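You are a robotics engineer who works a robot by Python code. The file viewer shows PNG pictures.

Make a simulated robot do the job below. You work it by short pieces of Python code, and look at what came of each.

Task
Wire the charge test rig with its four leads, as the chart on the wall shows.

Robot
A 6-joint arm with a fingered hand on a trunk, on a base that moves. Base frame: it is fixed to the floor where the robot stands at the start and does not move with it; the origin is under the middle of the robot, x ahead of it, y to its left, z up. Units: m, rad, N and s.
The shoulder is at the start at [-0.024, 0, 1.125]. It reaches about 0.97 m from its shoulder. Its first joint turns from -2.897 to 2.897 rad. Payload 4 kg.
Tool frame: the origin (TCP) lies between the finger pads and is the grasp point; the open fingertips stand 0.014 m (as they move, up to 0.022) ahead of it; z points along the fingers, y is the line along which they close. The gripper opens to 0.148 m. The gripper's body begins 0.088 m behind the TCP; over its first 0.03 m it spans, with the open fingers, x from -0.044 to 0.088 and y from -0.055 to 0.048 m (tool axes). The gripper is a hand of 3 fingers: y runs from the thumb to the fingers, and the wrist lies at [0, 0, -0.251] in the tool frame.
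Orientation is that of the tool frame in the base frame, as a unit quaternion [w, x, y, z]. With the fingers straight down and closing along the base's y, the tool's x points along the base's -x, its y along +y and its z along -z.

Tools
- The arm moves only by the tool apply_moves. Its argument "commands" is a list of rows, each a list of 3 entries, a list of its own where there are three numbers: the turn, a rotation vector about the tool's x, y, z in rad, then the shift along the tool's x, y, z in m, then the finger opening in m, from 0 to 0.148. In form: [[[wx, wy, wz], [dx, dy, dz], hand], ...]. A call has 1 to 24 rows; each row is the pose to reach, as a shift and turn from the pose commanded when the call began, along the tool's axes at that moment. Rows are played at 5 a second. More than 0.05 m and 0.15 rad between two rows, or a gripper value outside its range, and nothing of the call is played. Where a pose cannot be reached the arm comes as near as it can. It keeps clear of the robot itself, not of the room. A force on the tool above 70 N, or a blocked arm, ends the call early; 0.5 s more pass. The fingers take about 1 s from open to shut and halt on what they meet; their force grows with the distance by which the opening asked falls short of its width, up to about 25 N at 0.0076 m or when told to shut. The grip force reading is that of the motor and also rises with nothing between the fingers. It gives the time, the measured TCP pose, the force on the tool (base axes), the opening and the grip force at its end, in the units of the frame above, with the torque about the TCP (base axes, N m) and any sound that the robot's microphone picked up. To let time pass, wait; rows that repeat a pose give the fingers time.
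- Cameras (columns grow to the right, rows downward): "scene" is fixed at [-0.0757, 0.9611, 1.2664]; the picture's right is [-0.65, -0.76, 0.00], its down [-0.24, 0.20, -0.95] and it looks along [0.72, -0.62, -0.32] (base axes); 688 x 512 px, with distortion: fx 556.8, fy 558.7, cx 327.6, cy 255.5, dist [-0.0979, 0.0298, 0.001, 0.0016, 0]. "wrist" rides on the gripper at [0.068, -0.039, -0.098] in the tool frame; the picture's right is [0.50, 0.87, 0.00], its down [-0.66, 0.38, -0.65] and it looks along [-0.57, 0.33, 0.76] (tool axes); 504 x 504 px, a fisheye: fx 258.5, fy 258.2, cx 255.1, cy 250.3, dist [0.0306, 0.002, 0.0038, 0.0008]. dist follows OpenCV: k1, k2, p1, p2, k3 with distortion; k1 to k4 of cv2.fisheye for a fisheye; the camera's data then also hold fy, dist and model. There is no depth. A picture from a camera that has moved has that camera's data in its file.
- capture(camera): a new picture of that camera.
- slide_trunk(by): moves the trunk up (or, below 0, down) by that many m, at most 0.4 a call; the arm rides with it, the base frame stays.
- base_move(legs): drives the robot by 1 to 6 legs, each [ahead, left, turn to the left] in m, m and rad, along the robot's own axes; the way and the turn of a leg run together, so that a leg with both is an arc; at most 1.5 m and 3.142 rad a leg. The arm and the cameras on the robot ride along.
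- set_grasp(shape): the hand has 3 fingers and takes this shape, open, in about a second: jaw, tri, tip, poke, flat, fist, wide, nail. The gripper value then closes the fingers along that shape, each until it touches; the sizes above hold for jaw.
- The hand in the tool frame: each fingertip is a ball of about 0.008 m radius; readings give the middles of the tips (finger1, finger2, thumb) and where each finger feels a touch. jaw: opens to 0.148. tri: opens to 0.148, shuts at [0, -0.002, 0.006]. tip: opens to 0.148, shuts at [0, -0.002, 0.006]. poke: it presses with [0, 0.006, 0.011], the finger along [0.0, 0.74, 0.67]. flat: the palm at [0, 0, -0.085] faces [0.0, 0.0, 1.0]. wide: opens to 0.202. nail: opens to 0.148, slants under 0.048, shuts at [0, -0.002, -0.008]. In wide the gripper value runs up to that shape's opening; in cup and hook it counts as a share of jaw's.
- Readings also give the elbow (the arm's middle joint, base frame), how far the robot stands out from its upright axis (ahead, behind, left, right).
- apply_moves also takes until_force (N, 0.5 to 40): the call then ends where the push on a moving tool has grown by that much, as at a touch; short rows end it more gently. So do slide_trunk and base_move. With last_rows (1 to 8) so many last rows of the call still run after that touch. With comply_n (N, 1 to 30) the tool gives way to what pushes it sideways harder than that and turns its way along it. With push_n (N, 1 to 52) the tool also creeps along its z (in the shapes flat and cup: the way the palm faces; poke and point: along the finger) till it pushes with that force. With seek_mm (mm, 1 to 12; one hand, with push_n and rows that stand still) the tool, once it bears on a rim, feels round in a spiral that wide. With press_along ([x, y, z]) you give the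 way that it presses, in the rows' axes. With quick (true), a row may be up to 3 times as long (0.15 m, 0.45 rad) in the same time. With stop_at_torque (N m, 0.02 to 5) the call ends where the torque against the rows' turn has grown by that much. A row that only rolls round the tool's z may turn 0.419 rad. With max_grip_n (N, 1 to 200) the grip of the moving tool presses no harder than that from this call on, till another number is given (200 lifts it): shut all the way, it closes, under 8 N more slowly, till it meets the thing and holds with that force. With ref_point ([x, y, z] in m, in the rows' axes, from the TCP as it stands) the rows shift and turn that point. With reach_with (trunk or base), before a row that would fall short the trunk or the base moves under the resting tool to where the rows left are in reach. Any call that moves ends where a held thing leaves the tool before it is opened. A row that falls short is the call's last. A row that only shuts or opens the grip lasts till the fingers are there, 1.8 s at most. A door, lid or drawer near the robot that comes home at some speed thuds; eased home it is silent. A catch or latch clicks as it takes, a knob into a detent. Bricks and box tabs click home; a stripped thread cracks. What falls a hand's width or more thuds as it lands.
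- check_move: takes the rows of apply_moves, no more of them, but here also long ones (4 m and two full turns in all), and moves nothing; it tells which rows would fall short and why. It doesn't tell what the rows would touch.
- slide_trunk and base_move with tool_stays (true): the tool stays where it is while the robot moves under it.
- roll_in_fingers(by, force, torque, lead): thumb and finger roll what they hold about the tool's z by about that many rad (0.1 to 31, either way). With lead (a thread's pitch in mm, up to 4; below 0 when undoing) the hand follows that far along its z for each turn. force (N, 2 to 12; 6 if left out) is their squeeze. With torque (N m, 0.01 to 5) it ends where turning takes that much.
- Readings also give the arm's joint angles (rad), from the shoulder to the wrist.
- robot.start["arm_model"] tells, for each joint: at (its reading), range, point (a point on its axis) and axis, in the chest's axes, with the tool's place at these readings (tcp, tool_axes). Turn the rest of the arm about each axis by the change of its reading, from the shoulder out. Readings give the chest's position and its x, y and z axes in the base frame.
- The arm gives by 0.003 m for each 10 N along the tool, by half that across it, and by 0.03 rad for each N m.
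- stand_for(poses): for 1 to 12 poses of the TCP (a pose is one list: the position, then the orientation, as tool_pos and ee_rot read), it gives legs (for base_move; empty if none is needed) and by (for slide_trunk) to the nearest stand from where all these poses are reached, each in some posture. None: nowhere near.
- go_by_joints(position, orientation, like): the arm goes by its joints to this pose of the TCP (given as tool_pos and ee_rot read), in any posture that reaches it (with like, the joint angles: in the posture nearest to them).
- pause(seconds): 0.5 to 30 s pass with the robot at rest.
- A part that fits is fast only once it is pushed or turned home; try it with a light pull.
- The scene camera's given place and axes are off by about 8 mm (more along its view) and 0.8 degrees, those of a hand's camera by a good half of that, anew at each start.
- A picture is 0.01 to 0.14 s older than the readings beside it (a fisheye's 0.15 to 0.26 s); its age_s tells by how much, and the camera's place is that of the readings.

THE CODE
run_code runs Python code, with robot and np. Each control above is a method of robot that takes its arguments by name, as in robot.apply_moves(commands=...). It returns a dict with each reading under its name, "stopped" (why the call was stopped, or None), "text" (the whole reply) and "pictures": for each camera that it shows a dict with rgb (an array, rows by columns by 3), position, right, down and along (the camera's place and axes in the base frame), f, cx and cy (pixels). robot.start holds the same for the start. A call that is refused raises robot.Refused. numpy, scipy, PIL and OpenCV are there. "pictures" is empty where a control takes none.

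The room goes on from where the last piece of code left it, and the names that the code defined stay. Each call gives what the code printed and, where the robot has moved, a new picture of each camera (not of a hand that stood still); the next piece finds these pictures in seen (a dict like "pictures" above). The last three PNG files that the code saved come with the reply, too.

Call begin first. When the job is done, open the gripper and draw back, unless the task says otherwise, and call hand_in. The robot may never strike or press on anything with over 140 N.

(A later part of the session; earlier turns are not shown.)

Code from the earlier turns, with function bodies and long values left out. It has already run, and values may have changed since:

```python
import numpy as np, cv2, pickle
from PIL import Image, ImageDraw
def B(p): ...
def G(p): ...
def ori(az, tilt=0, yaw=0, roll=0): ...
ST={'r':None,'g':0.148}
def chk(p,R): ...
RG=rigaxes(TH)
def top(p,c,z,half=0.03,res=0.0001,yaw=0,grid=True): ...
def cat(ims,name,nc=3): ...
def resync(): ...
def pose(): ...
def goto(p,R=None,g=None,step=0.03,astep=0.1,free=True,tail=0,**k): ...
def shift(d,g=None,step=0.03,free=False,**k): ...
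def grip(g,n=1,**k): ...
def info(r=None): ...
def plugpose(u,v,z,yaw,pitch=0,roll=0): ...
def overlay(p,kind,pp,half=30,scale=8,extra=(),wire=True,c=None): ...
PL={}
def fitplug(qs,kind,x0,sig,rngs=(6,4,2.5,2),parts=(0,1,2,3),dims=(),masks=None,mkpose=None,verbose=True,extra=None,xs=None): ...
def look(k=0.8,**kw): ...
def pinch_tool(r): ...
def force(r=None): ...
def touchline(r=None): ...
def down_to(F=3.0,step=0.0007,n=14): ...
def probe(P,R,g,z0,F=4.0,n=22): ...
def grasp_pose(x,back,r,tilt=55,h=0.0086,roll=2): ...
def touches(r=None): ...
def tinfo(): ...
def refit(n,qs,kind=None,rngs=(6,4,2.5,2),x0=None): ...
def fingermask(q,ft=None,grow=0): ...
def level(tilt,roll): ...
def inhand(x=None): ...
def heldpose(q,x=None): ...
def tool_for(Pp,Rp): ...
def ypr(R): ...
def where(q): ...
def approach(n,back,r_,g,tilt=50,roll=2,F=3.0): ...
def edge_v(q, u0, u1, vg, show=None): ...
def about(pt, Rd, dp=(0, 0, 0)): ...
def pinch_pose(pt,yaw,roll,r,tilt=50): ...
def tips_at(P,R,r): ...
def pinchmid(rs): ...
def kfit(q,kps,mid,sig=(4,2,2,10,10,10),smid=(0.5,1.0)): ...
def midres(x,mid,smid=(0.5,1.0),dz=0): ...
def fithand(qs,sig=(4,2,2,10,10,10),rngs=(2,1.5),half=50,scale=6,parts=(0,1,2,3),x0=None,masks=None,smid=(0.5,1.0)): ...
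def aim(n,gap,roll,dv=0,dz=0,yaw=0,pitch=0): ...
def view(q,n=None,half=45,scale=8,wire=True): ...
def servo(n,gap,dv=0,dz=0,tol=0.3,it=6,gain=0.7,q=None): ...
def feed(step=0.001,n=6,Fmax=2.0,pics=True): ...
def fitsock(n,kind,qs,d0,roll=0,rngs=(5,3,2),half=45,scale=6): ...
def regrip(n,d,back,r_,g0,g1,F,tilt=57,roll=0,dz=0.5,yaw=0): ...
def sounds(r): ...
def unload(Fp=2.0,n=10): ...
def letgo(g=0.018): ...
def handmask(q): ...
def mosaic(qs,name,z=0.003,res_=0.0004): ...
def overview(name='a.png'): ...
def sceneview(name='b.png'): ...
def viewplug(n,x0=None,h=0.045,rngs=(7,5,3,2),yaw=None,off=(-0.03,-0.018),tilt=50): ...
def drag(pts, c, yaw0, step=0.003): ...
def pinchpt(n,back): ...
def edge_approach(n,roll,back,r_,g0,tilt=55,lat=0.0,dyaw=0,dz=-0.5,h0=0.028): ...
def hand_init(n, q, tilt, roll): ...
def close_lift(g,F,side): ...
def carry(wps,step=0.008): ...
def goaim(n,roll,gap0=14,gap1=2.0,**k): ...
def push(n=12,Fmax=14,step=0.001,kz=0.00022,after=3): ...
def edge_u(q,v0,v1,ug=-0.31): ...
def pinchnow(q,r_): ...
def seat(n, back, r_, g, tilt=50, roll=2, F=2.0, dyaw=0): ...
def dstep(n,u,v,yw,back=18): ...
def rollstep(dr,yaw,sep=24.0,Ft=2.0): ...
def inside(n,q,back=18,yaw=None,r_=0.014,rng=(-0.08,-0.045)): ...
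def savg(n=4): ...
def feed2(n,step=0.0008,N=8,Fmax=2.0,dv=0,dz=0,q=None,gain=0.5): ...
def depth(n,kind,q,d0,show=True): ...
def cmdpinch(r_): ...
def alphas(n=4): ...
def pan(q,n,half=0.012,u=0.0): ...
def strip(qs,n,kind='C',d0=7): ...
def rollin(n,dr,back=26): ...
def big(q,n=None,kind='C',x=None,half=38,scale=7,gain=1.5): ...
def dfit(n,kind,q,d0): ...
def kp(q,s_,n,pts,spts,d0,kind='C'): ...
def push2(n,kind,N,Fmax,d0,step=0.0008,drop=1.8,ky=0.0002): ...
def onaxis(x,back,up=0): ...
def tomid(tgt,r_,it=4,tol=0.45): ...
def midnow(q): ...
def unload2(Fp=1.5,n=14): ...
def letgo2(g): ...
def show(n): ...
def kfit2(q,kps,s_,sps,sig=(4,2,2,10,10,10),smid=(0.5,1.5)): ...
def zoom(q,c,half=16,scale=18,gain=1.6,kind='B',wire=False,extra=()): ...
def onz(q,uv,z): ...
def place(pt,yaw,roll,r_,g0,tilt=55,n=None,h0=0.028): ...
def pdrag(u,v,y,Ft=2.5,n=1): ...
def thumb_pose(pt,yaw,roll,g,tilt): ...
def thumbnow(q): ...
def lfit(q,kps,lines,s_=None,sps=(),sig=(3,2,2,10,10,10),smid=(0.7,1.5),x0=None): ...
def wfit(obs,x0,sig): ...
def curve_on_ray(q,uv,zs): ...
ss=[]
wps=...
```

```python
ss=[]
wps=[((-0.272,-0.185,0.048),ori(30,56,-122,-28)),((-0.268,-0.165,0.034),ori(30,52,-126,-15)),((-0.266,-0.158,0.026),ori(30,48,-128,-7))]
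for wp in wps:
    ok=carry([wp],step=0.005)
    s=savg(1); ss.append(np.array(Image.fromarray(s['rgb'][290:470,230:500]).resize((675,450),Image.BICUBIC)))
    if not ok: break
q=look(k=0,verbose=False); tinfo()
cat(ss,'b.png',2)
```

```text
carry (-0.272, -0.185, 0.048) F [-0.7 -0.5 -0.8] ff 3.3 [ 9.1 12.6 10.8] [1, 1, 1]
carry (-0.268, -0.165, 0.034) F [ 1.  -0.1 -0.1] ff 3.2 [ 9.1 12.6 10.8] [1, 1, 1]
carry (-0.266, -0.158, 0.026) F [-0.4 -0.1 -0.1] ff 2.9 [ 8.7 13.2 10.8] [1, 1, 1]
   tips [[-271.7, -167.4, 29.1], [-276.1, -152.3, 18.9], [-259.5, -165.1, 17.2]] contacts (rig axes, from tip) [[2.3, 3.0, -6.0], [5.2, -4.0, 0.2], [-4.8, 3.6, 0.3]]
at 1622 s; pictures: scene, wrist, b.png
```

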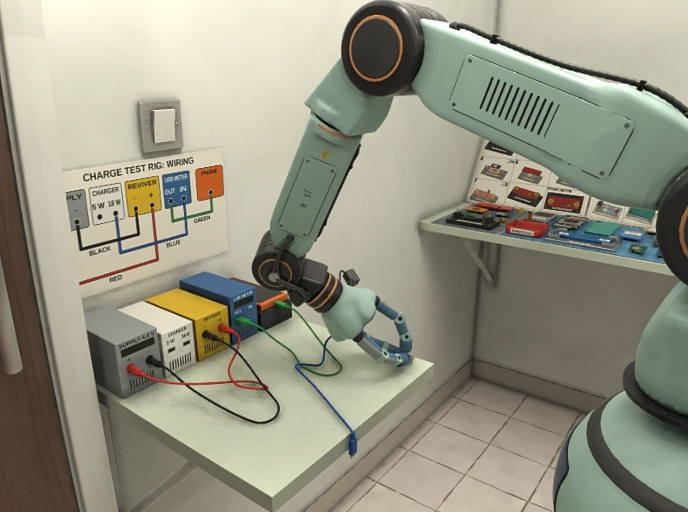

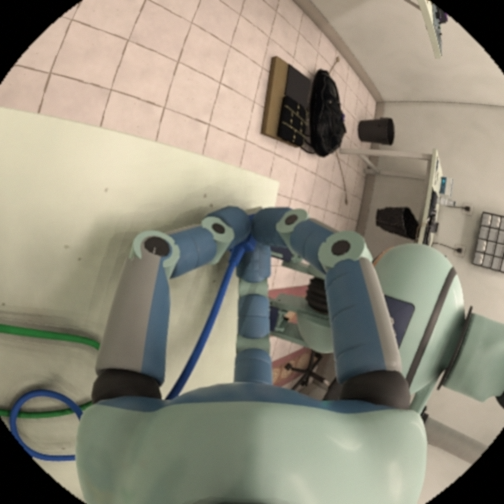

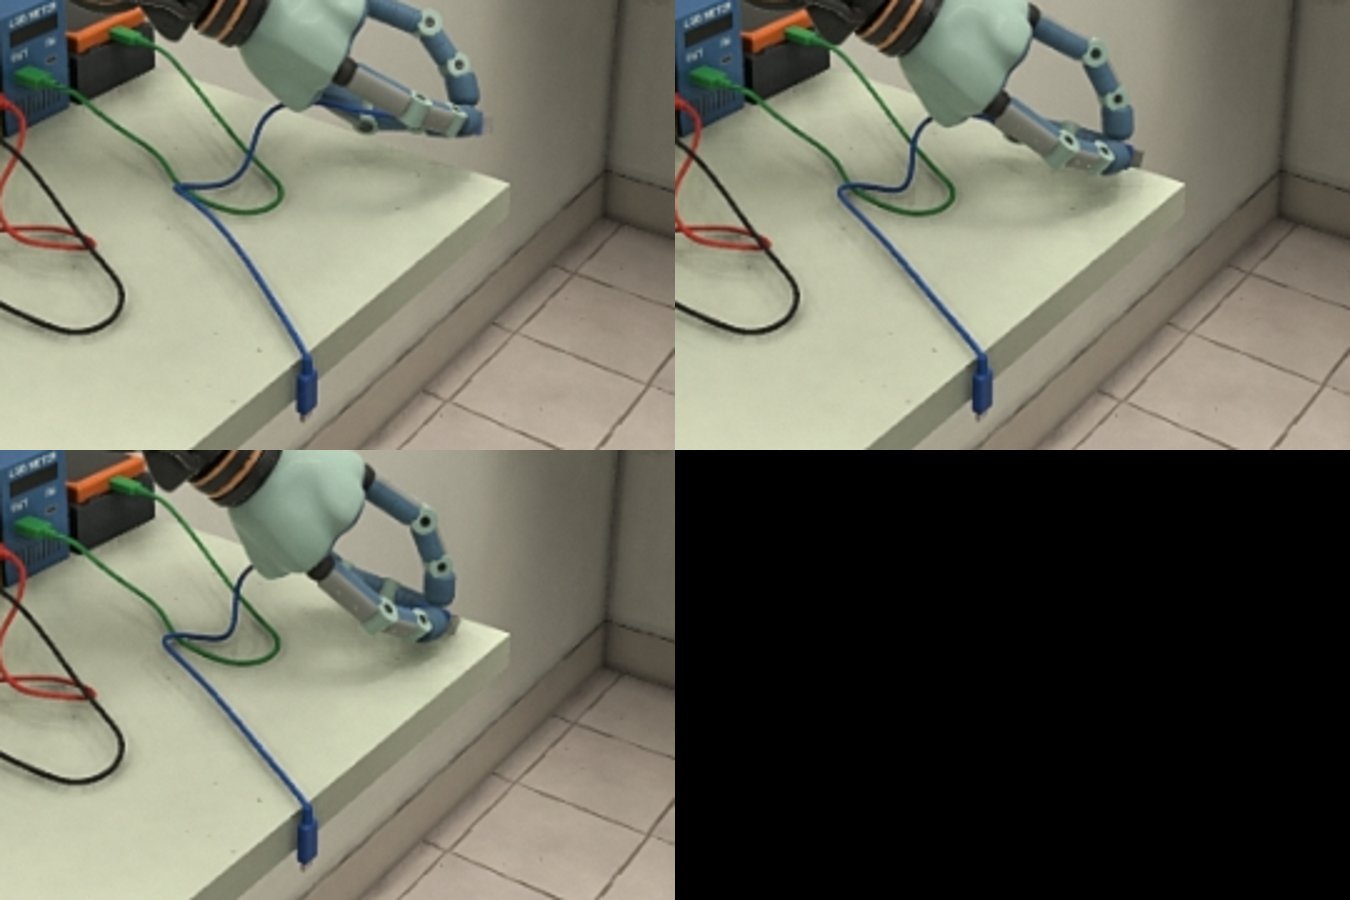

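```python
ss=[]
r=goto(B((-0.266,-0.158,0.023)),ori(30,48,-130,-2),step=0.003,tail=2,free=False); info()
down_to(1.8,step=0.001); tinfo()
s=savg(1); ss.append(np.array(Image.fromarray(s['rgb'][290:470,230:500]).resize((675,450),Image.BICUBIC)))
DR={'c':cmdpinch(0.011)[:2],'y':-130}
for u,v,y in [(-268,-135,-128),(-266,-110,-130)]:
    r=drag([(u,v,y)],DR['c'],DR['y']); DR.update(c=np.array([u,v]),y=y)
    s=savg(1); ss.append(np.array(Image.fromarray(s['rgb'][290:470,230:500]).resize((675,450),Image.BICUBIC)))
q=look(k=0,verbose=False); tinfo()
cat(ss,'b.png',2)
```

```text
cmd [-266. -158.   23.] meas [-266.2 -156.2   24.3] F [-0.3  0.3  0.2] w 0.0068 ff 3.1 r [ 8.3 13.2 10.8] z [4.  6.3 5.7]
    touch: [[0.0013, 0.0006, 0.0069], [-0.0074, 0.0014, 0.0065], [-0.0022, -0.0053, 0.0057]]
cmd [-266. -158.   20.] meas [-266.2 -157.2   22. ] F [0.1 0.1 2.7] w 0.0064 ff 4.4 r [ 8.3 12.8 10. ] z [4.  5.4 6. ]
    touch: [[0.0027, 0.0014, 0.0078], [-0.008, 0.0014, 0.0057], [-0.0027, -0.0054, 0.006]]
   tips [[-272.4, -163.0, 25.5], [-275.6, -149.9, 14.9], [-260.5, -162.8, 13.5]] contacts (rig axes, from tip) [[1.2, -0.1, -6.5], [5.1, -3.8, -1.1], [-4.0, 2.9, 0.6]]
drag (-268, -135, -128) F [-0.5 -1.6  2.9] ff 4.1 [ 8.4 12.7 10. ] [1, 1, 1]
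drag (-266, -110, -130) F [-0.8 -1.8  2.4] ff 3.8 [ 8.8 11.  10.3] [1, 1, 1]
   tips [[-271.3, -116.6, 23.6], [-273.8, -105.1, 11.1], [-259.5, -116.7, 11.0]] contacts (rig axes, from tip) [[-1.5, -4.0, -7.7], [3.7, -2.9, 0.2], [-4.3, 3.5, -0.2]]
at 1630 s; pictures: scene, wrist, b.png
```

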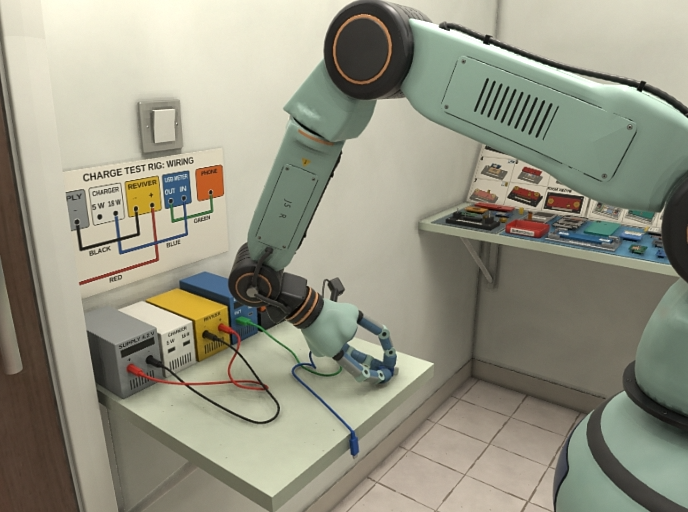

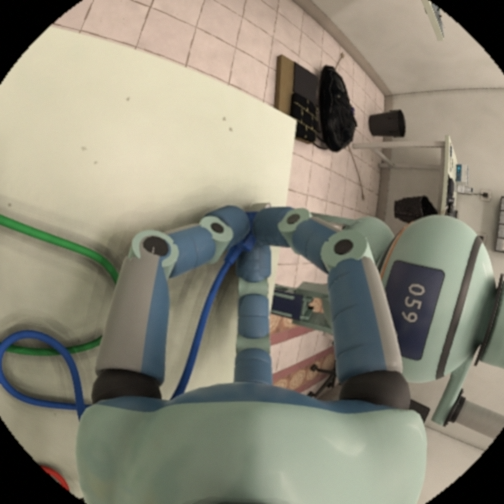

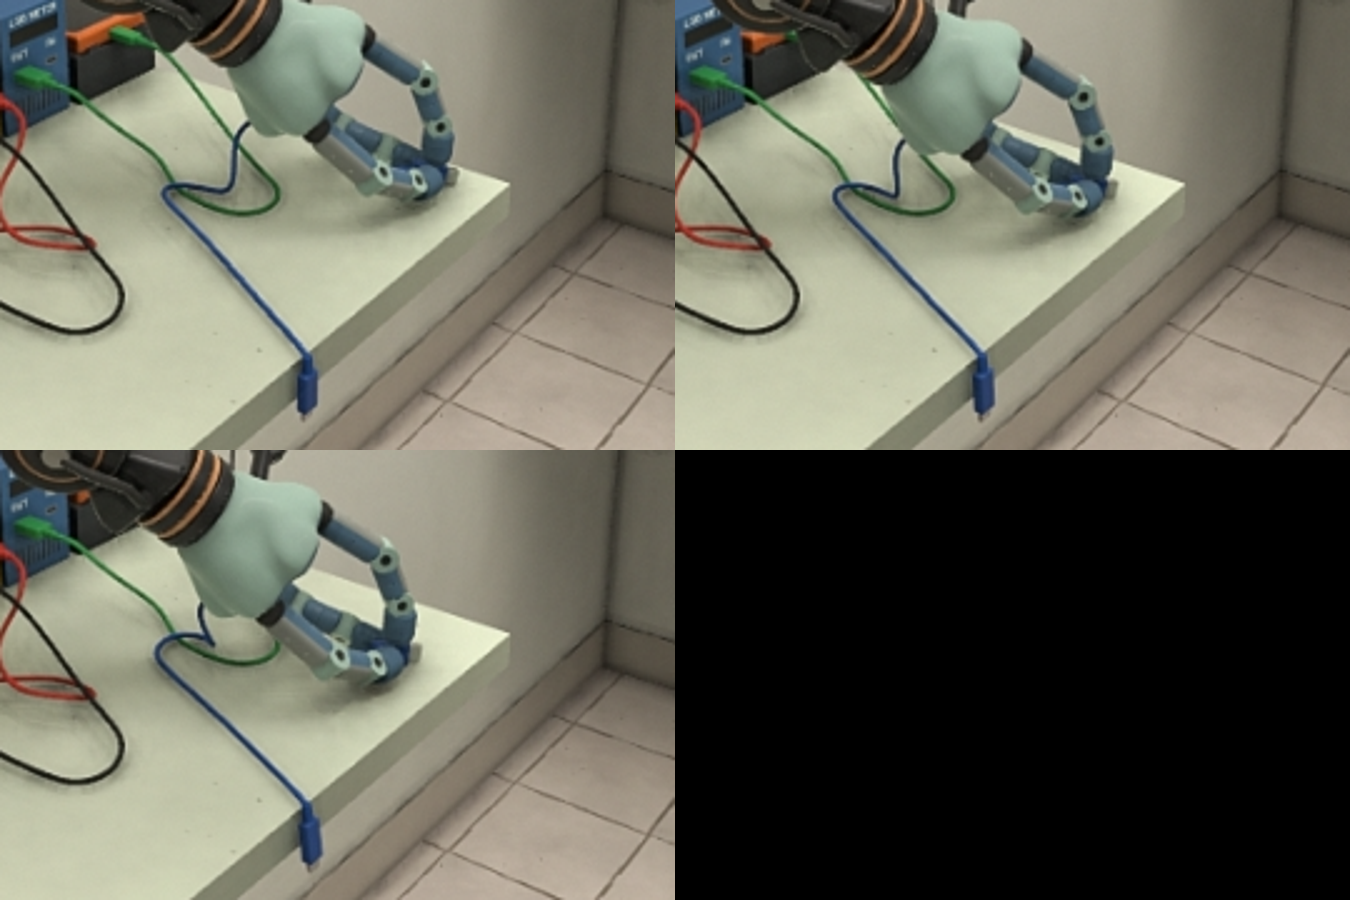

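```python
ss=[]
wps=[((-0.262,-0.125,0.06),ori(30,50,-125,15)),((-0.20,-0.12,0.12),ori(30,52,-85,45)),((-0.12,-0.08,0.16),ori(30,55,-45,62)),((-0.08,-0.01,0.16),ori(30,55,-30,70)),((-0.12,-0.01,0.12),ori(30,55,-50,70)),((-0.18,-0.05,0.10),ori(30,55,-80,70))]
for P,R in wps: print(chk(B(P),R).split('\n')[0], (G(B(P)+R@[0.068,-0.039,-0.098])*1000).round(0),(G(B(P)+R@[0,0,-0.251])*1000).round(0))
```

```text
every row is in reach [-200. -108.  168.] [-186.   56.  216.]
every row is in reach [-221.  -69.  233.] [-326.   68.  229.]
every row is in reach [-194.  -72.  261.] [-355.  -24.  228.]
every row is in reach [-160.  -33.  254.] [-326.  -24.  209.]
every row is in reach [-203.   -4.  214.] [-356.   61.  169.]
every row is in reach [-249.   -4.  194.] [-349.  129.  149.]
at 1630 s; pictures: scene, wrist
```

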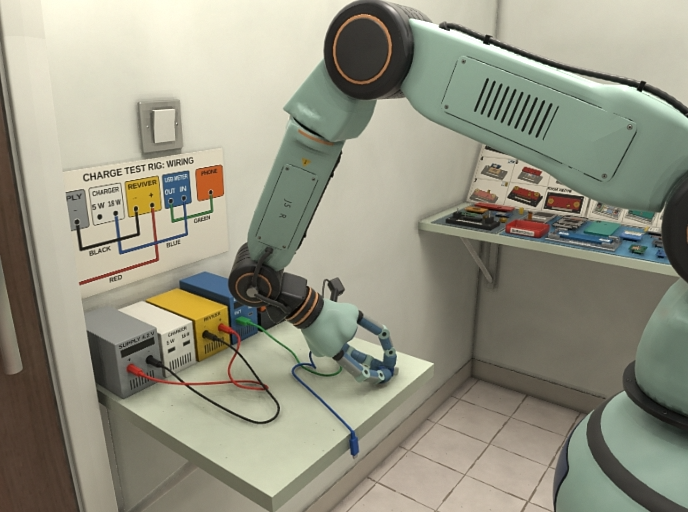

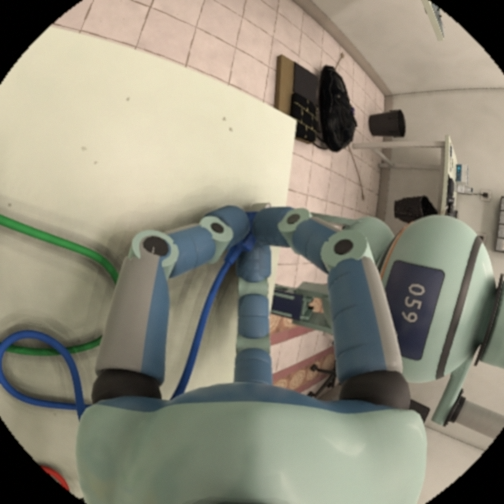

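```python
r=shift((0,0,0.006),step=0.003,tail=1)
for wp in wps:
    ok=carry([wp],step=0.01); print(np.round(ST['r']['joint angles'],2))
    s=savg(1); ss.append(np.array(Image.fromarray(s['rgb'][270:470,170:440]).resize((540,400),Image.BICUBIC)))
    if not ok: break
q=look(k=0.5,verbose=False); tinfo()
cat(ss,'b.png',3)
```

```text
carry (-0.262, -0.125, 0.06) F [ 0.2 -0.6  0.1] ff 3.4 [ 8.1 11.  10.3] [1, 1, 1]
[-0.16  0.88  0.    1.76  2.31 -1.16  1.01]
carry (-0.2, -0.12, 0.12) F [-0.1 -1.2  0.2] ff 4.0 [ 7.9 11.  10.3] [1, 1, 1]
[-0.25  0.73  0.    2.24  1.25 -1.12  1.85]
carry (-0.12, -0.08, 0.16) F [1.1 0.7 1.1] ff 4.5 [ 7.9 11.  10.6] [1, 1, 1]
[ 0.    0.71  0.    2.37  0.22 -1.32  2.22]
carry (-0.08, -0.01, 0.16) F [-0.3  0.1  0.2] ff 4.1 [ 7.9 11.  10.6] [1, 1, 1]
[-0.    0.77  0.    2.26 -0.07 -1.35  2.33]
carry (-0.12, -0.01, 0.12) F [ 0.7 -0.  -0.2] ff 3.1 [ 8.3 12.3 10.6] [1, 1, 1]
[-0.24  0.89  0.    2.26  0.52 -1.46  2.36]
carry (-0.18, -0.05, 0.1) F [ 0.5 -0.  -0.3] ff 3.0 [ 7.7 12.3 10.6] [1, 1, 1]
[-0.41  0.96  0.    2.15  1.21 -1.42  2.36]
   tips [[-180.6, -60.1, 101.5], [-174.9, -51.8, 87.1], [-168.0, -51.3, 105.7]] contacts (rig axes, from tip) [[5.7, 1.5, -2.4], [1.0, 0.3, 5.2], [-2.0, -0.1, -5.6]]
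at 1648 s; pictures: scene, wrist, b.png
```

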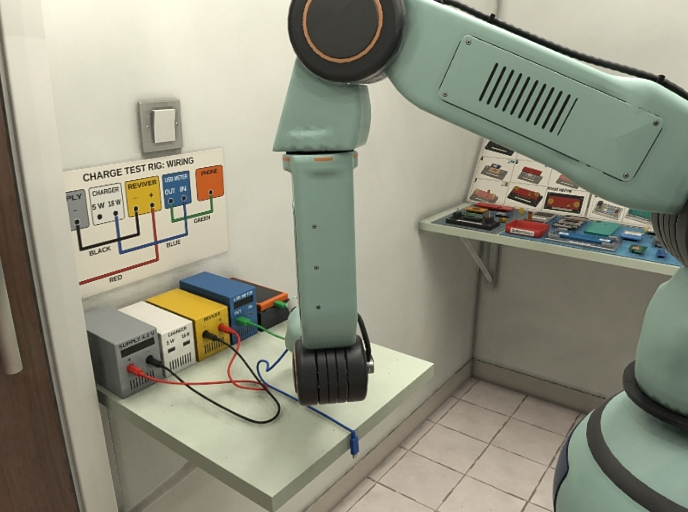

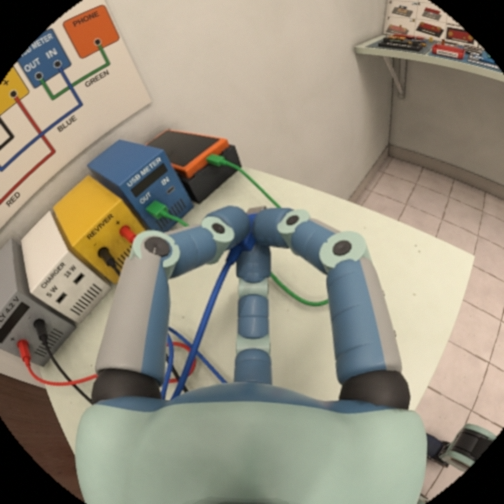

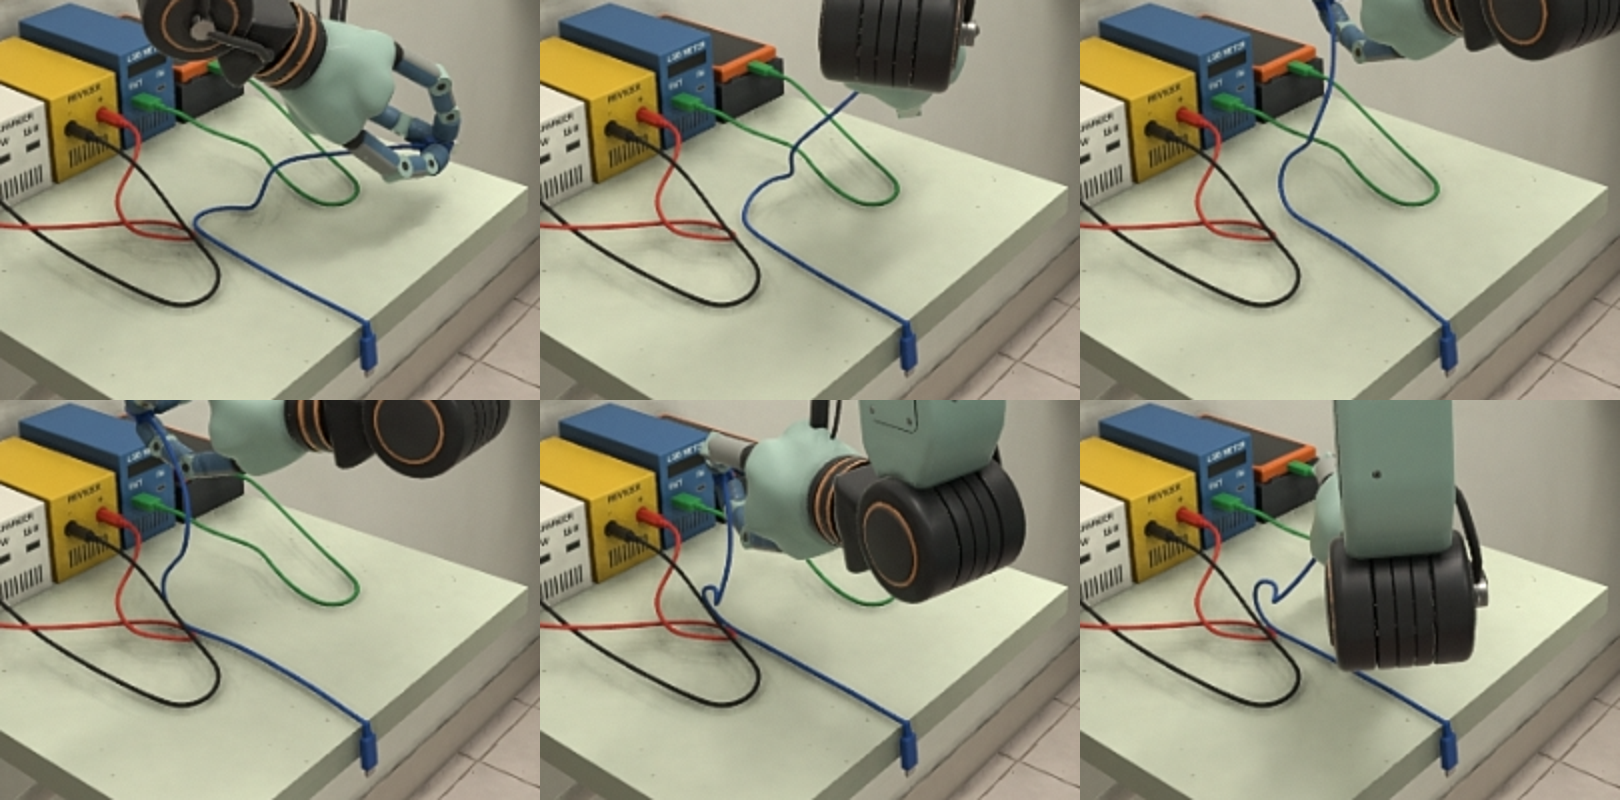

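```python
ss=[]
wps=[((-0.23,-0.09,0.075),ori(30,55,-110,55)),((-0.258,-0.112,0.05),ori(30,52,-128,32)),((-0.264,-0.118,0.028),ori(30,48,-133,10))]
for wp in wps:
    ok=carry([wp],step=0.007)
    s=savg(1); ss.append(np.array(Image.fromarray(s['rgb'][270:470,170:440]).resize((540,400),Image.BICUBIC)))
    if not ok: break
q=look(k=0,verbose=False); tinfo()
cat(ss,'b.png',3)
```

```text
carry (-0.23, -0.09, 0.075) F [ 0.8 -0.1  0.2] ff 2.9 [ 7.7 12.3 10.6] [1, 1, 1]
carry (-0.258, -0.112, 0.05) F [ 0.4 -0.3 -0.3] ff 3.1 [ 7.7 12.3 10.6] [1, 1, 1]
carry (-0.264, -0.118, 0.028) F [-0.2  0.2 -0.3] ff 3.5 [ 7.7 12.3 10.6] [1, 1, 1]
   tips [[-271.2, -126.3, 29.7], [-272.0, -113.7, 17.5], [-258.1, -127.6, 20.7]] contacts (rig axes, from tip) [[3.1, 0.6, -5.6], [3.9, -3.9, 1.7], [-4.7, 4.7, -0.1]]
at 1655 s; pictures: scene, wrist, b.png
```

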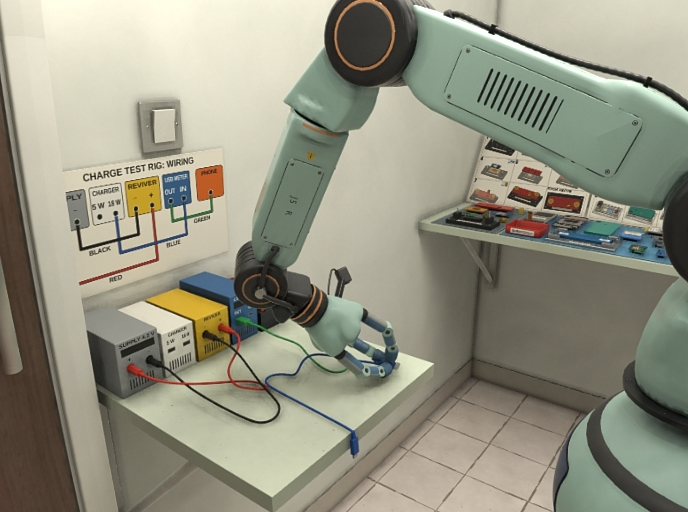

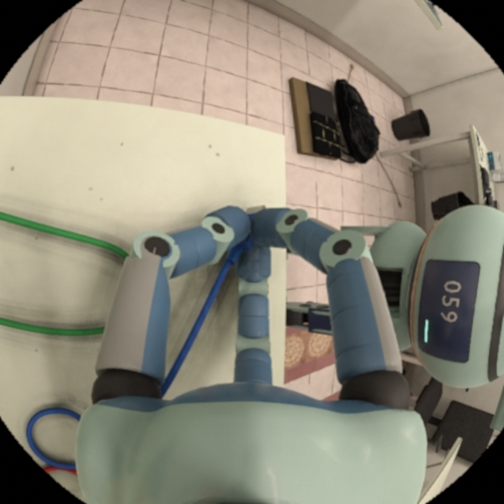

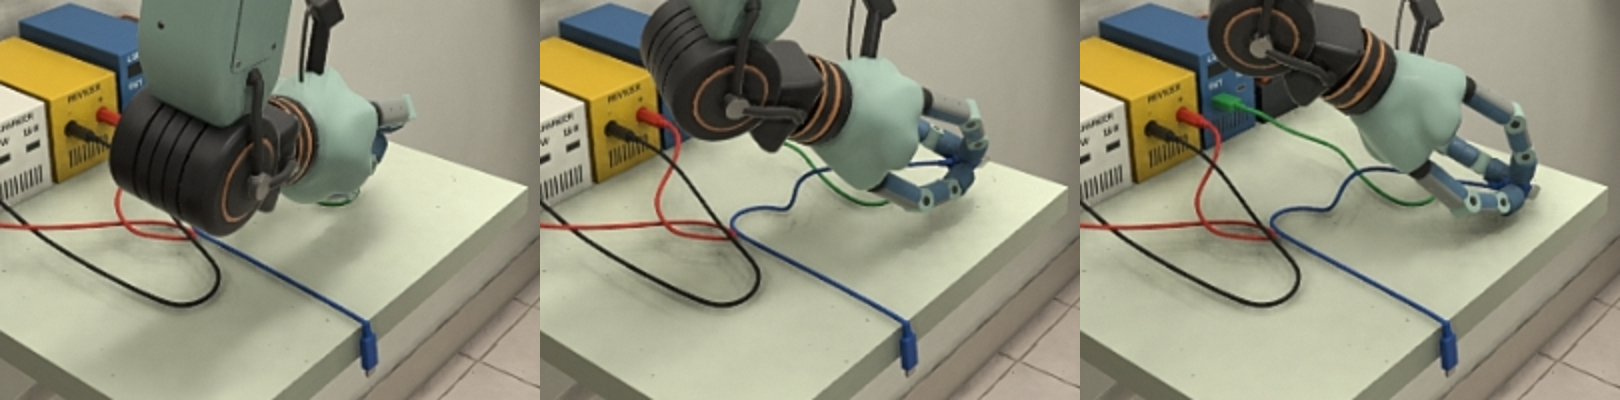

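```python
r=goto(B((-0.264,-0.118,0.024)),ori(30,48,-133,5),step=0.002,tail=2,free=False); info()
ims=[]
for g in (0.012,0.018,0.026):
    r=grip(g,3); info(); q=look(k=0,verbose=False); ims.append(zoom(q,(240,232),half=50,scale=5,gain=1.3,kind='A'))
r=shift((0,0,0.012),g=0.03,step=0.003,tail=2)
q=look(k=0,verbose=False); ims.append(zoom(q,(240,232),half=50,scale=5,gain=1.3,kind='A'))
cat(ims,'a.png',4)
```

```text
cmd [-264. -118.   24.] meas [-264.5 -117.5   24.2] F [ 0.2 -0.3  0.3] w 0.006 ff 3.0 r [ 7.7 12.3 10.6] z [5.3 6.  6.7]
    touch: [[0.002, -0.0004, 0.0074], [-0.0067, 0.0023, 0.0069], [-0.003, -0.0055, 0.0064]]
cmd [-264. -118.   24.] meas [-264.6 -117.5   24.1] F [-0.1  0.  -0.1] w 0.0113 ff 0.0 r [10.6 14.9 12.5] z [3.7 5.2 5.7]
cmd [-264. -118.   24.] meas [-264.6 -117.5   24.1] F [ 0.1  0.2 -0.3] w 0.0176 ff 0.0 r [16.9 17.3 17.1] z [6.8 5.9 6.7]
cmd [-264. -118.   24.] meas [-264.6 -117.5   24.1] F [0.1 0.1 0.2] w 0.0261 ff 0.1 r [20.4 21.1 20.7] z [6.2 6.2 5.7]
at 1661 s; pictures: scene, wrist, a.png
```

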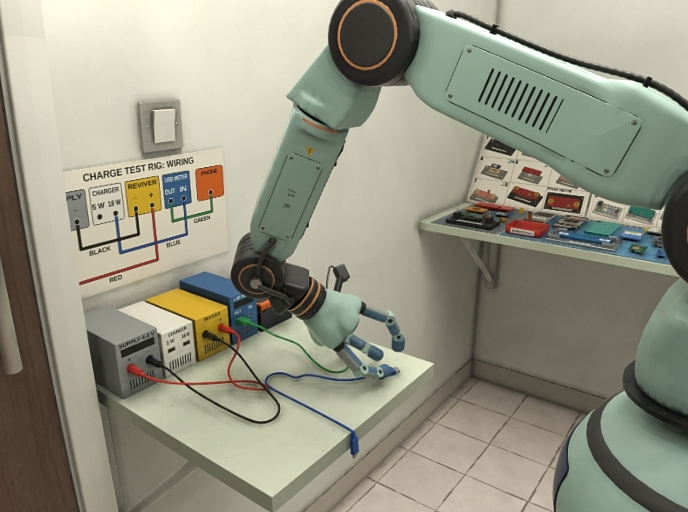

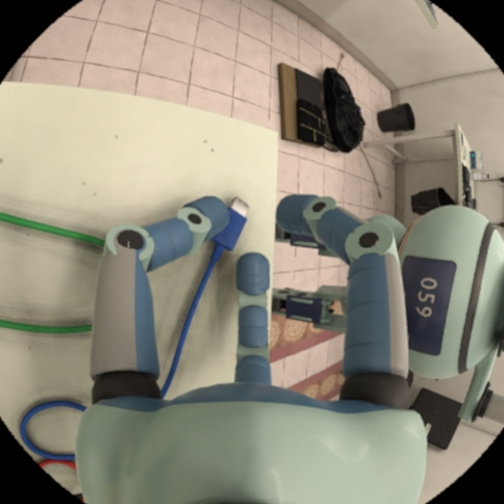

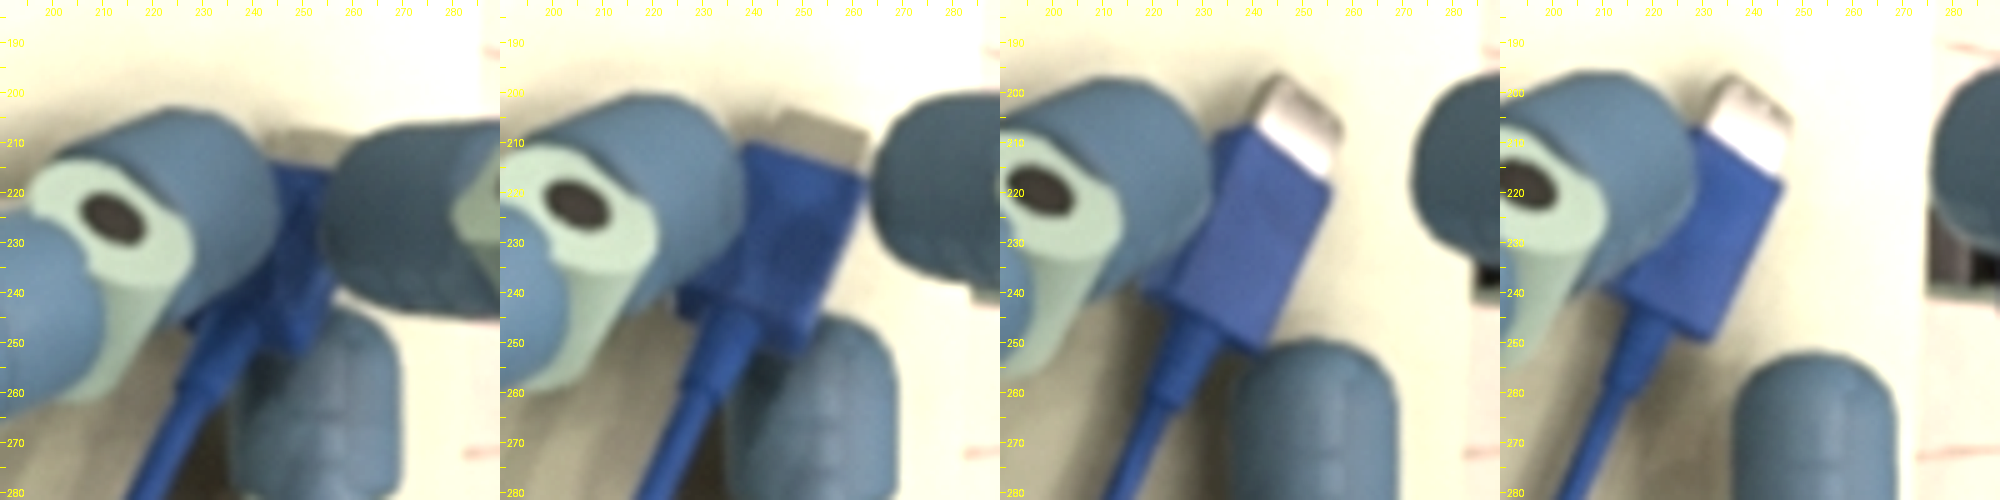

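```python
a,ims=viewplug('bA',x0=np.array([-270,-137,4.2,-120,0,0]),yaw=-125,tilt=48,h=0.035,off=(-0.02,-0.012))
x=fitplug([a],'A',PL['bA'],(5,5,1.0,10,5,15),rngs=(4,3,2,1.5)); 
s=savg(3)
ims+=[overlay(a,'A',plugpose(*x),half=40,scale=5), overlay(s,'A',plugpose(*x),half=20,scale=10)]
cat(ims,'a.png',3)
show('edge_v')
print(edge_u(a,-0.195,-0.165))
cat([top(a,(-0.29,-0.18),0.0,half=0.04,res=0.0001)],'b.png',1)
```

```text
loc 930 0 marks, res 0.00 shift [0. 0. 0.] [0. 0. 0.] tcp [-262.5 -104.    35.3] cmd [-261.5 -103.6   34.7]
fit [-273.04 -133.17    4.17 -117.02   -0.     -0.  ] n [62] med res px 0.24
fit [-273.25 -133.28    3.88 -117.3    -0.41   -0.8 ] n [60] med res px 0.18
edge_v (q, u0, u1, vg, show=None) ortho + NULL q B + NULL u1, vg 0.008 + 0 tuple3 call1 V unary_negative U unary_negative 0.016 u1, u0 - 0.0001 call7 .astype + NULL|self float call1 =>a; list0 =>out; 4 =>n, a; .shape 0 [] n // =>h; range + NULL n call1 get_iter for_iter:to L2 =>i; a, i h * i 1 + h * binary_slice .mean + NULL|self 0 call1 =>pr; np .linalg .norm + NULL|self pr 6 None binary_slice pr None -6 binary_slice - 1 ('axis',) call2 =>d, d; .argmax + NULL|self call0 =>j, out; .append + NULL|self vg 0.008 + j 3 + 0.0001 * - 1000 * call1 ; jump_backward:to L1 end_for ; np .round + NULL|self out 1 call2 return_value 

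[-310.5 -310.8 -310.7 -310.6]
at 1662 s; pictures: scene, wrist, a.png, b.png
```

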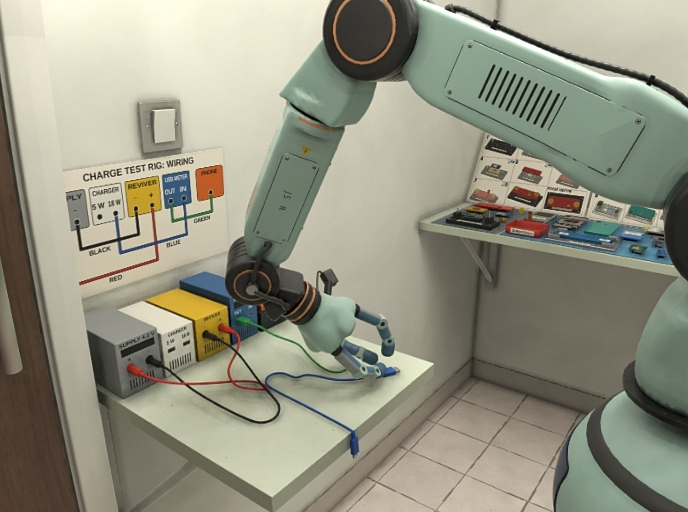

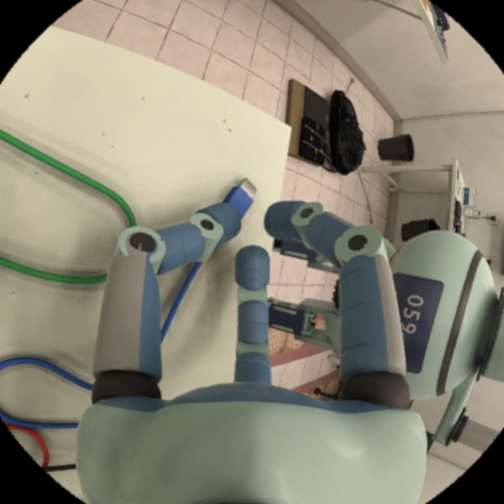

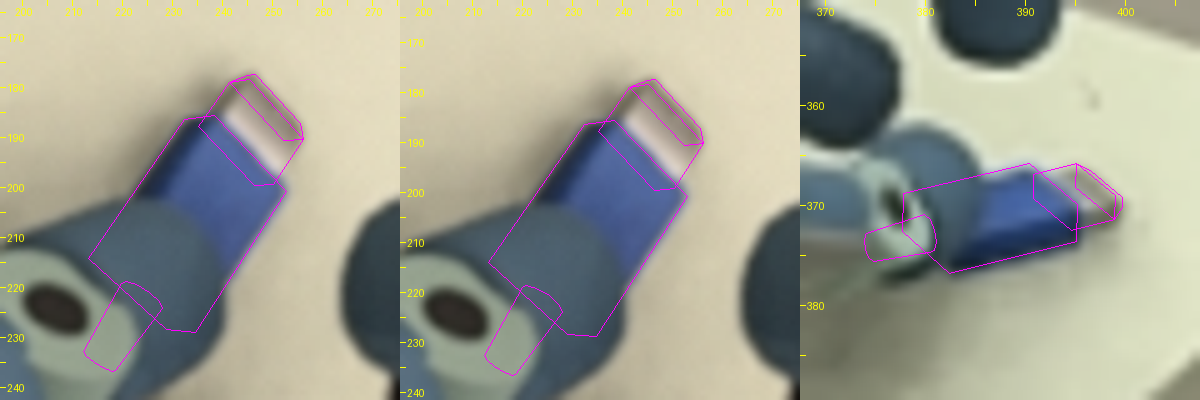

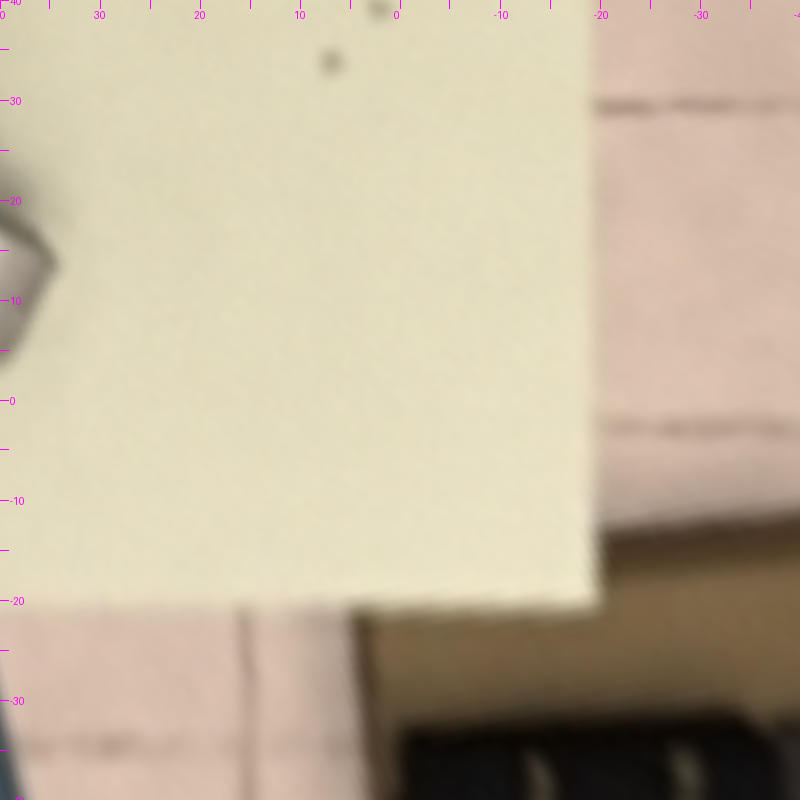

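```python
def sidepinch(n,back,r_,g0,g1,g2,tilt=50,dyaw=0,Fg=2.0):
    q,ims=seat(n,back,r_,g0,tilt=tilt,dyaw=dyaw,F=1.5)
    r=grip(g1,4,max_grip_n=Fg); info()
    down_to(1.5,step=0.0005)
    r=grip(g2,4,max_grip_n=Fg); info()
    if force()[2]<1.2: down_to(1.2,step=0.0005)
    tinfo()
    q=look(k=0,verbose=False); ims+=refit(n,[q],rngs=(3,2))
    DR.clear(); DR.update({'c':cmdpinch(r_)[:2],'y':ypr(pose()[1]@ori(30,tilt,0,2).T@RG)[0]}); print(DR)
    return q,ims
q,ims=sidepinch('bA',18.5,0.016,0.024,0.018,0.0135)
cat(ims,'a.png',2)
```

```text
fit [-273.01 -133.5     4.17 -116.66   -0.02    0.  ] n [84] med res px 0.16
fit [-273.74 -132.97    4.15 -116.84   -0.03   -0.  ] n [89] med res px 0.15
   err [-0.4 -0.1]
cmd [-265.7 -117.1   20.5] meas [-264.9 -116.    20.8] F [0.6 0.3 2. ] w 0.0242 ff 0.1 r [20.  19.9 19.8] z [5.7 5.8 5.1]
    touch: [-, [-0.0244, 0.0096, 0.0105], [-0.0048, -0.0209, 0.0153]]
   tips [[-272.3, -131.4, 32.5], [-279.3, -106.8, 9.0], [-248.1, -121.4, 10.4]] contacts (rig axes, from tip) [None, [-2.3, 1.9, -8.2], [-3.1, -4.0, -10.0]]
fit [-273.57 -132.73    4.19 -117.02   -0.02   -0.01] n [89] med res px 0.16
   err [-0.2  0.1]
cmd [-265.7 -117.1   20.5] meas [-265.4 -116.1   19.9] F [ 0.1 -0.1  0.5] w 0.0239 ff 1.8 r [17.8 16.7 18.8] z [5.2 5.3 5.4]
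cmd [-265.7 -117.1   19. ] meas [-263.6 -115.8   19.6] F [ 0.2 -0.4  1.5] w 0.024 ff 1.9 r [17.8 16.7 18.8] z [5.2 5.3 5.4]
    touch: [-, [-0.0126, 0.0018, 0.0058], [-0.0048, -0.0155, 0.0099]]
cmd [-265.7 -117.1   19. ] meas [-263.6 -115.8   19.6] F [-0.  -0.2  0.5] w 0.024 ff 2.3 r [17.8 16.7 18.8] z [5.2 5.3 5.4]
    touch: [-, [-0.0116, 0.0019, 0.0062], [-0.0044, -0.0156, 0.0092]]
cmd [-265.7 -117.1   18. ] meas [-262.5 -116.2   19.7] F [-0.2  0.6  2.5] w 0.024 ff 2.1 r [17.8 16.7 16.9] z [5.2 5.3 4.3]
    touch: [-, [-0.0166, 0.0045, 0.0076], [-0.0048, -0.0168, 0.0114]]
   tips [[-269.9, -129.7, 30.0], [-274.4, -108.7, 9.2], [-248.1, -121.1, 11.2]] contacts (rig axes, from tip) [None, [2.3, -0.6, -4.1], [-3.3, -1.4, -7.9]]
fit [-271.52 -132.74    4.13 -116.89   -0.02    0.01] n [81] med res px 0.19
{'c': array([-265.1708, -116.7447]), 'y': np.float64(-116.56077852658449)}
at 1673 s; pictures: scene, wrist, a.png
```

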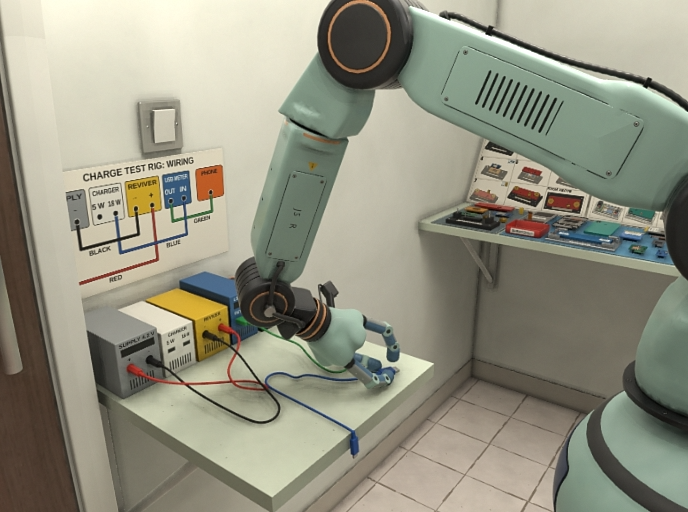

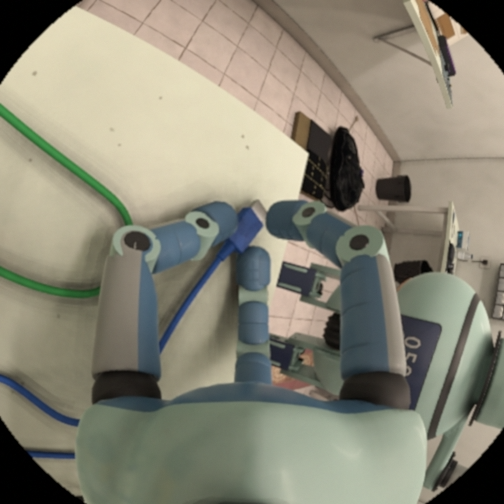

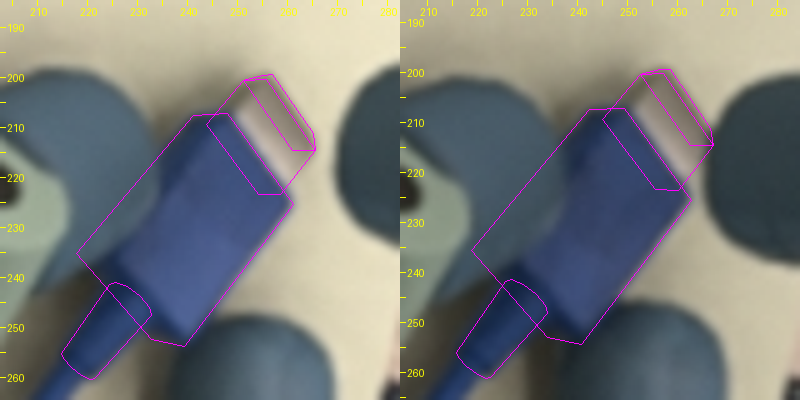

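```python
r=shift((0,0,0.0012),tail=2); info()
r=grip(0.021,2,max_grip_n=2.5)
r=grip(0.014,5,max_grip_n=2.5); info(); tinfo()
if force()[2]<1.0: down_to(1.0,step=0.0005); tinfo()
q=look(k=0,verbose=False); ims=refit('bA',[q],rngs=(3,2))
DR.update(c=cmdpinch(0.016)[:2])
q,im=dstep('bA',-272,-136,-122,back=18); ims+=im
cat(ims,'a.png',2)
```

```text
cmd [-265.7 -117.1   19.2] meas [-264.2 -115.5   18.8] F [ 0.4 -0.3  0.8] w 0.024 ff 2.0 r [17.8 16.7 18.5] z [5.2 5.3 5.3]
    touch: [-, [-0.0137, 0.0028, 0.0059], [-0.0044, -0.0152, 0.0085]]
cmd [-265.7 -117.1   19.2] meas [-264.1 -115.5   18.8] F [ 0.3 -0.1  0.5] w 0.0192 ff 2.5 r [14.4 16.5 15.8] z [5.  5.1 5. ]
    touch: [-, [-0.0123, 0.0025, 0.0063], [-0.0051, -0.0118, 0.0056]]
   tips [[-270.5, -127.0, 26.6], [-276.6, -108.3, 9.3], [-250.9, -121.0, 10.3]] contacts (rig axes, from tip) [None, [6.0, -2.6, -2.1], [-4.9, 3.9, -2.7]]
cmd [-265.7 -117.1   18.2] meas [-264.  -115.6   18.4] F [ 0.1 -0.5  2.8] w 0.0192 ff 2.3 r [14.4 16.5 15.8] z [5.  5.1 5. ]
    touch: [-, [-0.012, 0.0034, 0.0054], [-0.0038, -0.0144, 0.0098]]
   tips [[-270.4, -127.0, 26.2], [-276.5, -108.4, 8.9], [-250.8, -121.0, 9.9]] contacts (rig axes, from tip) [None, [5.5, -2.1, -1.0], [-3.6, -0.2, -5.4]]
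fit [-271.89 -133.03    4.15 -115.98    0.      0.01] n [67] med res px 0.24
drag (-272, -136, -122) F [0.8 0.9 2.8] ff 1.7 [14.4 16.1 15.8] [0, 1, 1]
fit [-280.25 -152.29    4.18 -120.6    -0.      0.01] n [68] med res px 0.25
   tips [[-278.7, -146.5, 26.1], [-283.0, -127.3, 9.8], [-258.6, -142.4, 9.9]] contacts (rig axes, from tip) [None, [3.5, -3.0, -2.5], [-3.9, 1.4, -5.0]]
   shoulder from pinch [17.8  0.3] lag 1.4
at 1679 s; pictures: scene, wrist, a.png
```

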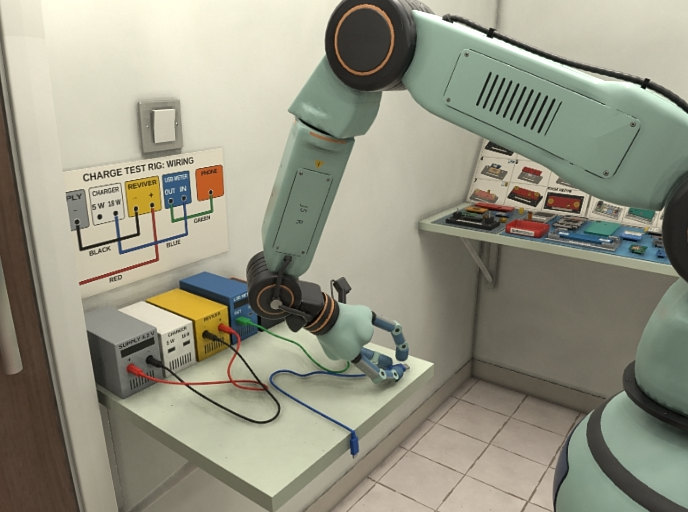

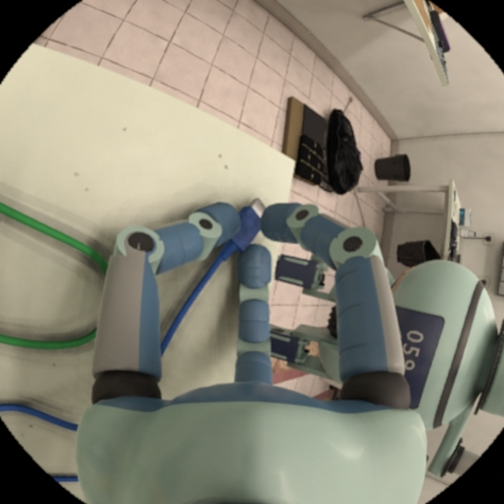

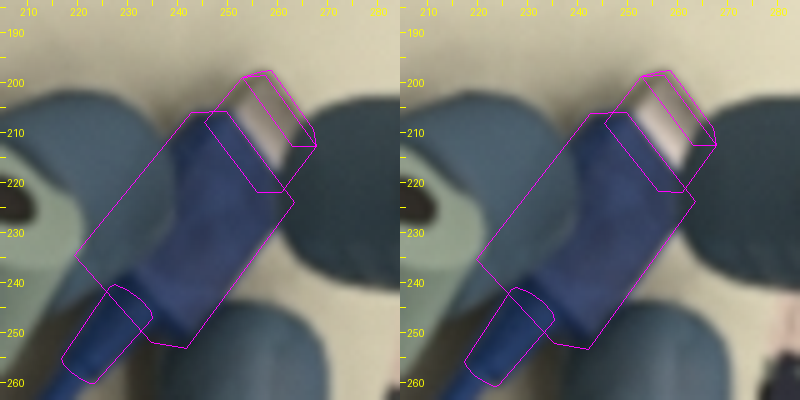

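```python
ims=[]
for u,v,y in [(-283,-162,-130),(-296,-185,-135)]:
    q,im=dstep('bA',u,v,y,back=18); ims+=im
    e=force()[2]-2.0
    if abs(e)>1.0: shift((0,0,float(np.clip(e*0.0003,-0.0006,0.0008))),tail=1)
print(pinchpt('bA',18), edge_u(q,-0.165,-0.135), edge_v(q,-0.24,-0.20,-0.2))
cat([top(q,(-0.28,-0.17),0.0,half=0.08,res=0.0002)],'b.png',1)
```

```text
drag (-283, -162, -130) F [0.1 0.6 0.5] ff 2.7 [14.4 16.5 15.8] [0, 1, 1]
fit [-293.96 -177.67    4.18 -128.66    0.      0.01] n [68] med res px 0.30
   tips [[-291.8, -171.7, 26.4], [-293.2, -152.0, 9.3], [-271.4, -170.5, 10.1]] contacts (rig axes, from tip) [None, [4.7, -4.5, -0.5], [-4.1, 3.2, -2.0]]
   shoulder from pinch [17.9  0.4] lag 1.3
drag (-296, -185, -135) F [0.3 1.1 1.6] ff 2.6 [14.4 16.5 15.8] [0, 1, 1]
fit [-308.51 -199.12    4.14 -133.57    0.01    0.02] n [67] med res px 0.31
   tips [[-305.8, -193.6, 25.8], [-305.3, -173.9, 8.6], [-285.3, -194.2, 9.6]] contacts (rig axes, from tip) [None, [4.4, -4.4, -1.8], [-4.8, 2.5, -3.7]]
   shoulder from pinch [17.7  0.4] lag 1.4
[-296.1014 -186.0842] [-313.1 -302.3 -302.3 -313.7] [-200.8 -200.5 -200.5 -200.3]
at 1685 s; pictures: scene, wrist, b.png
```

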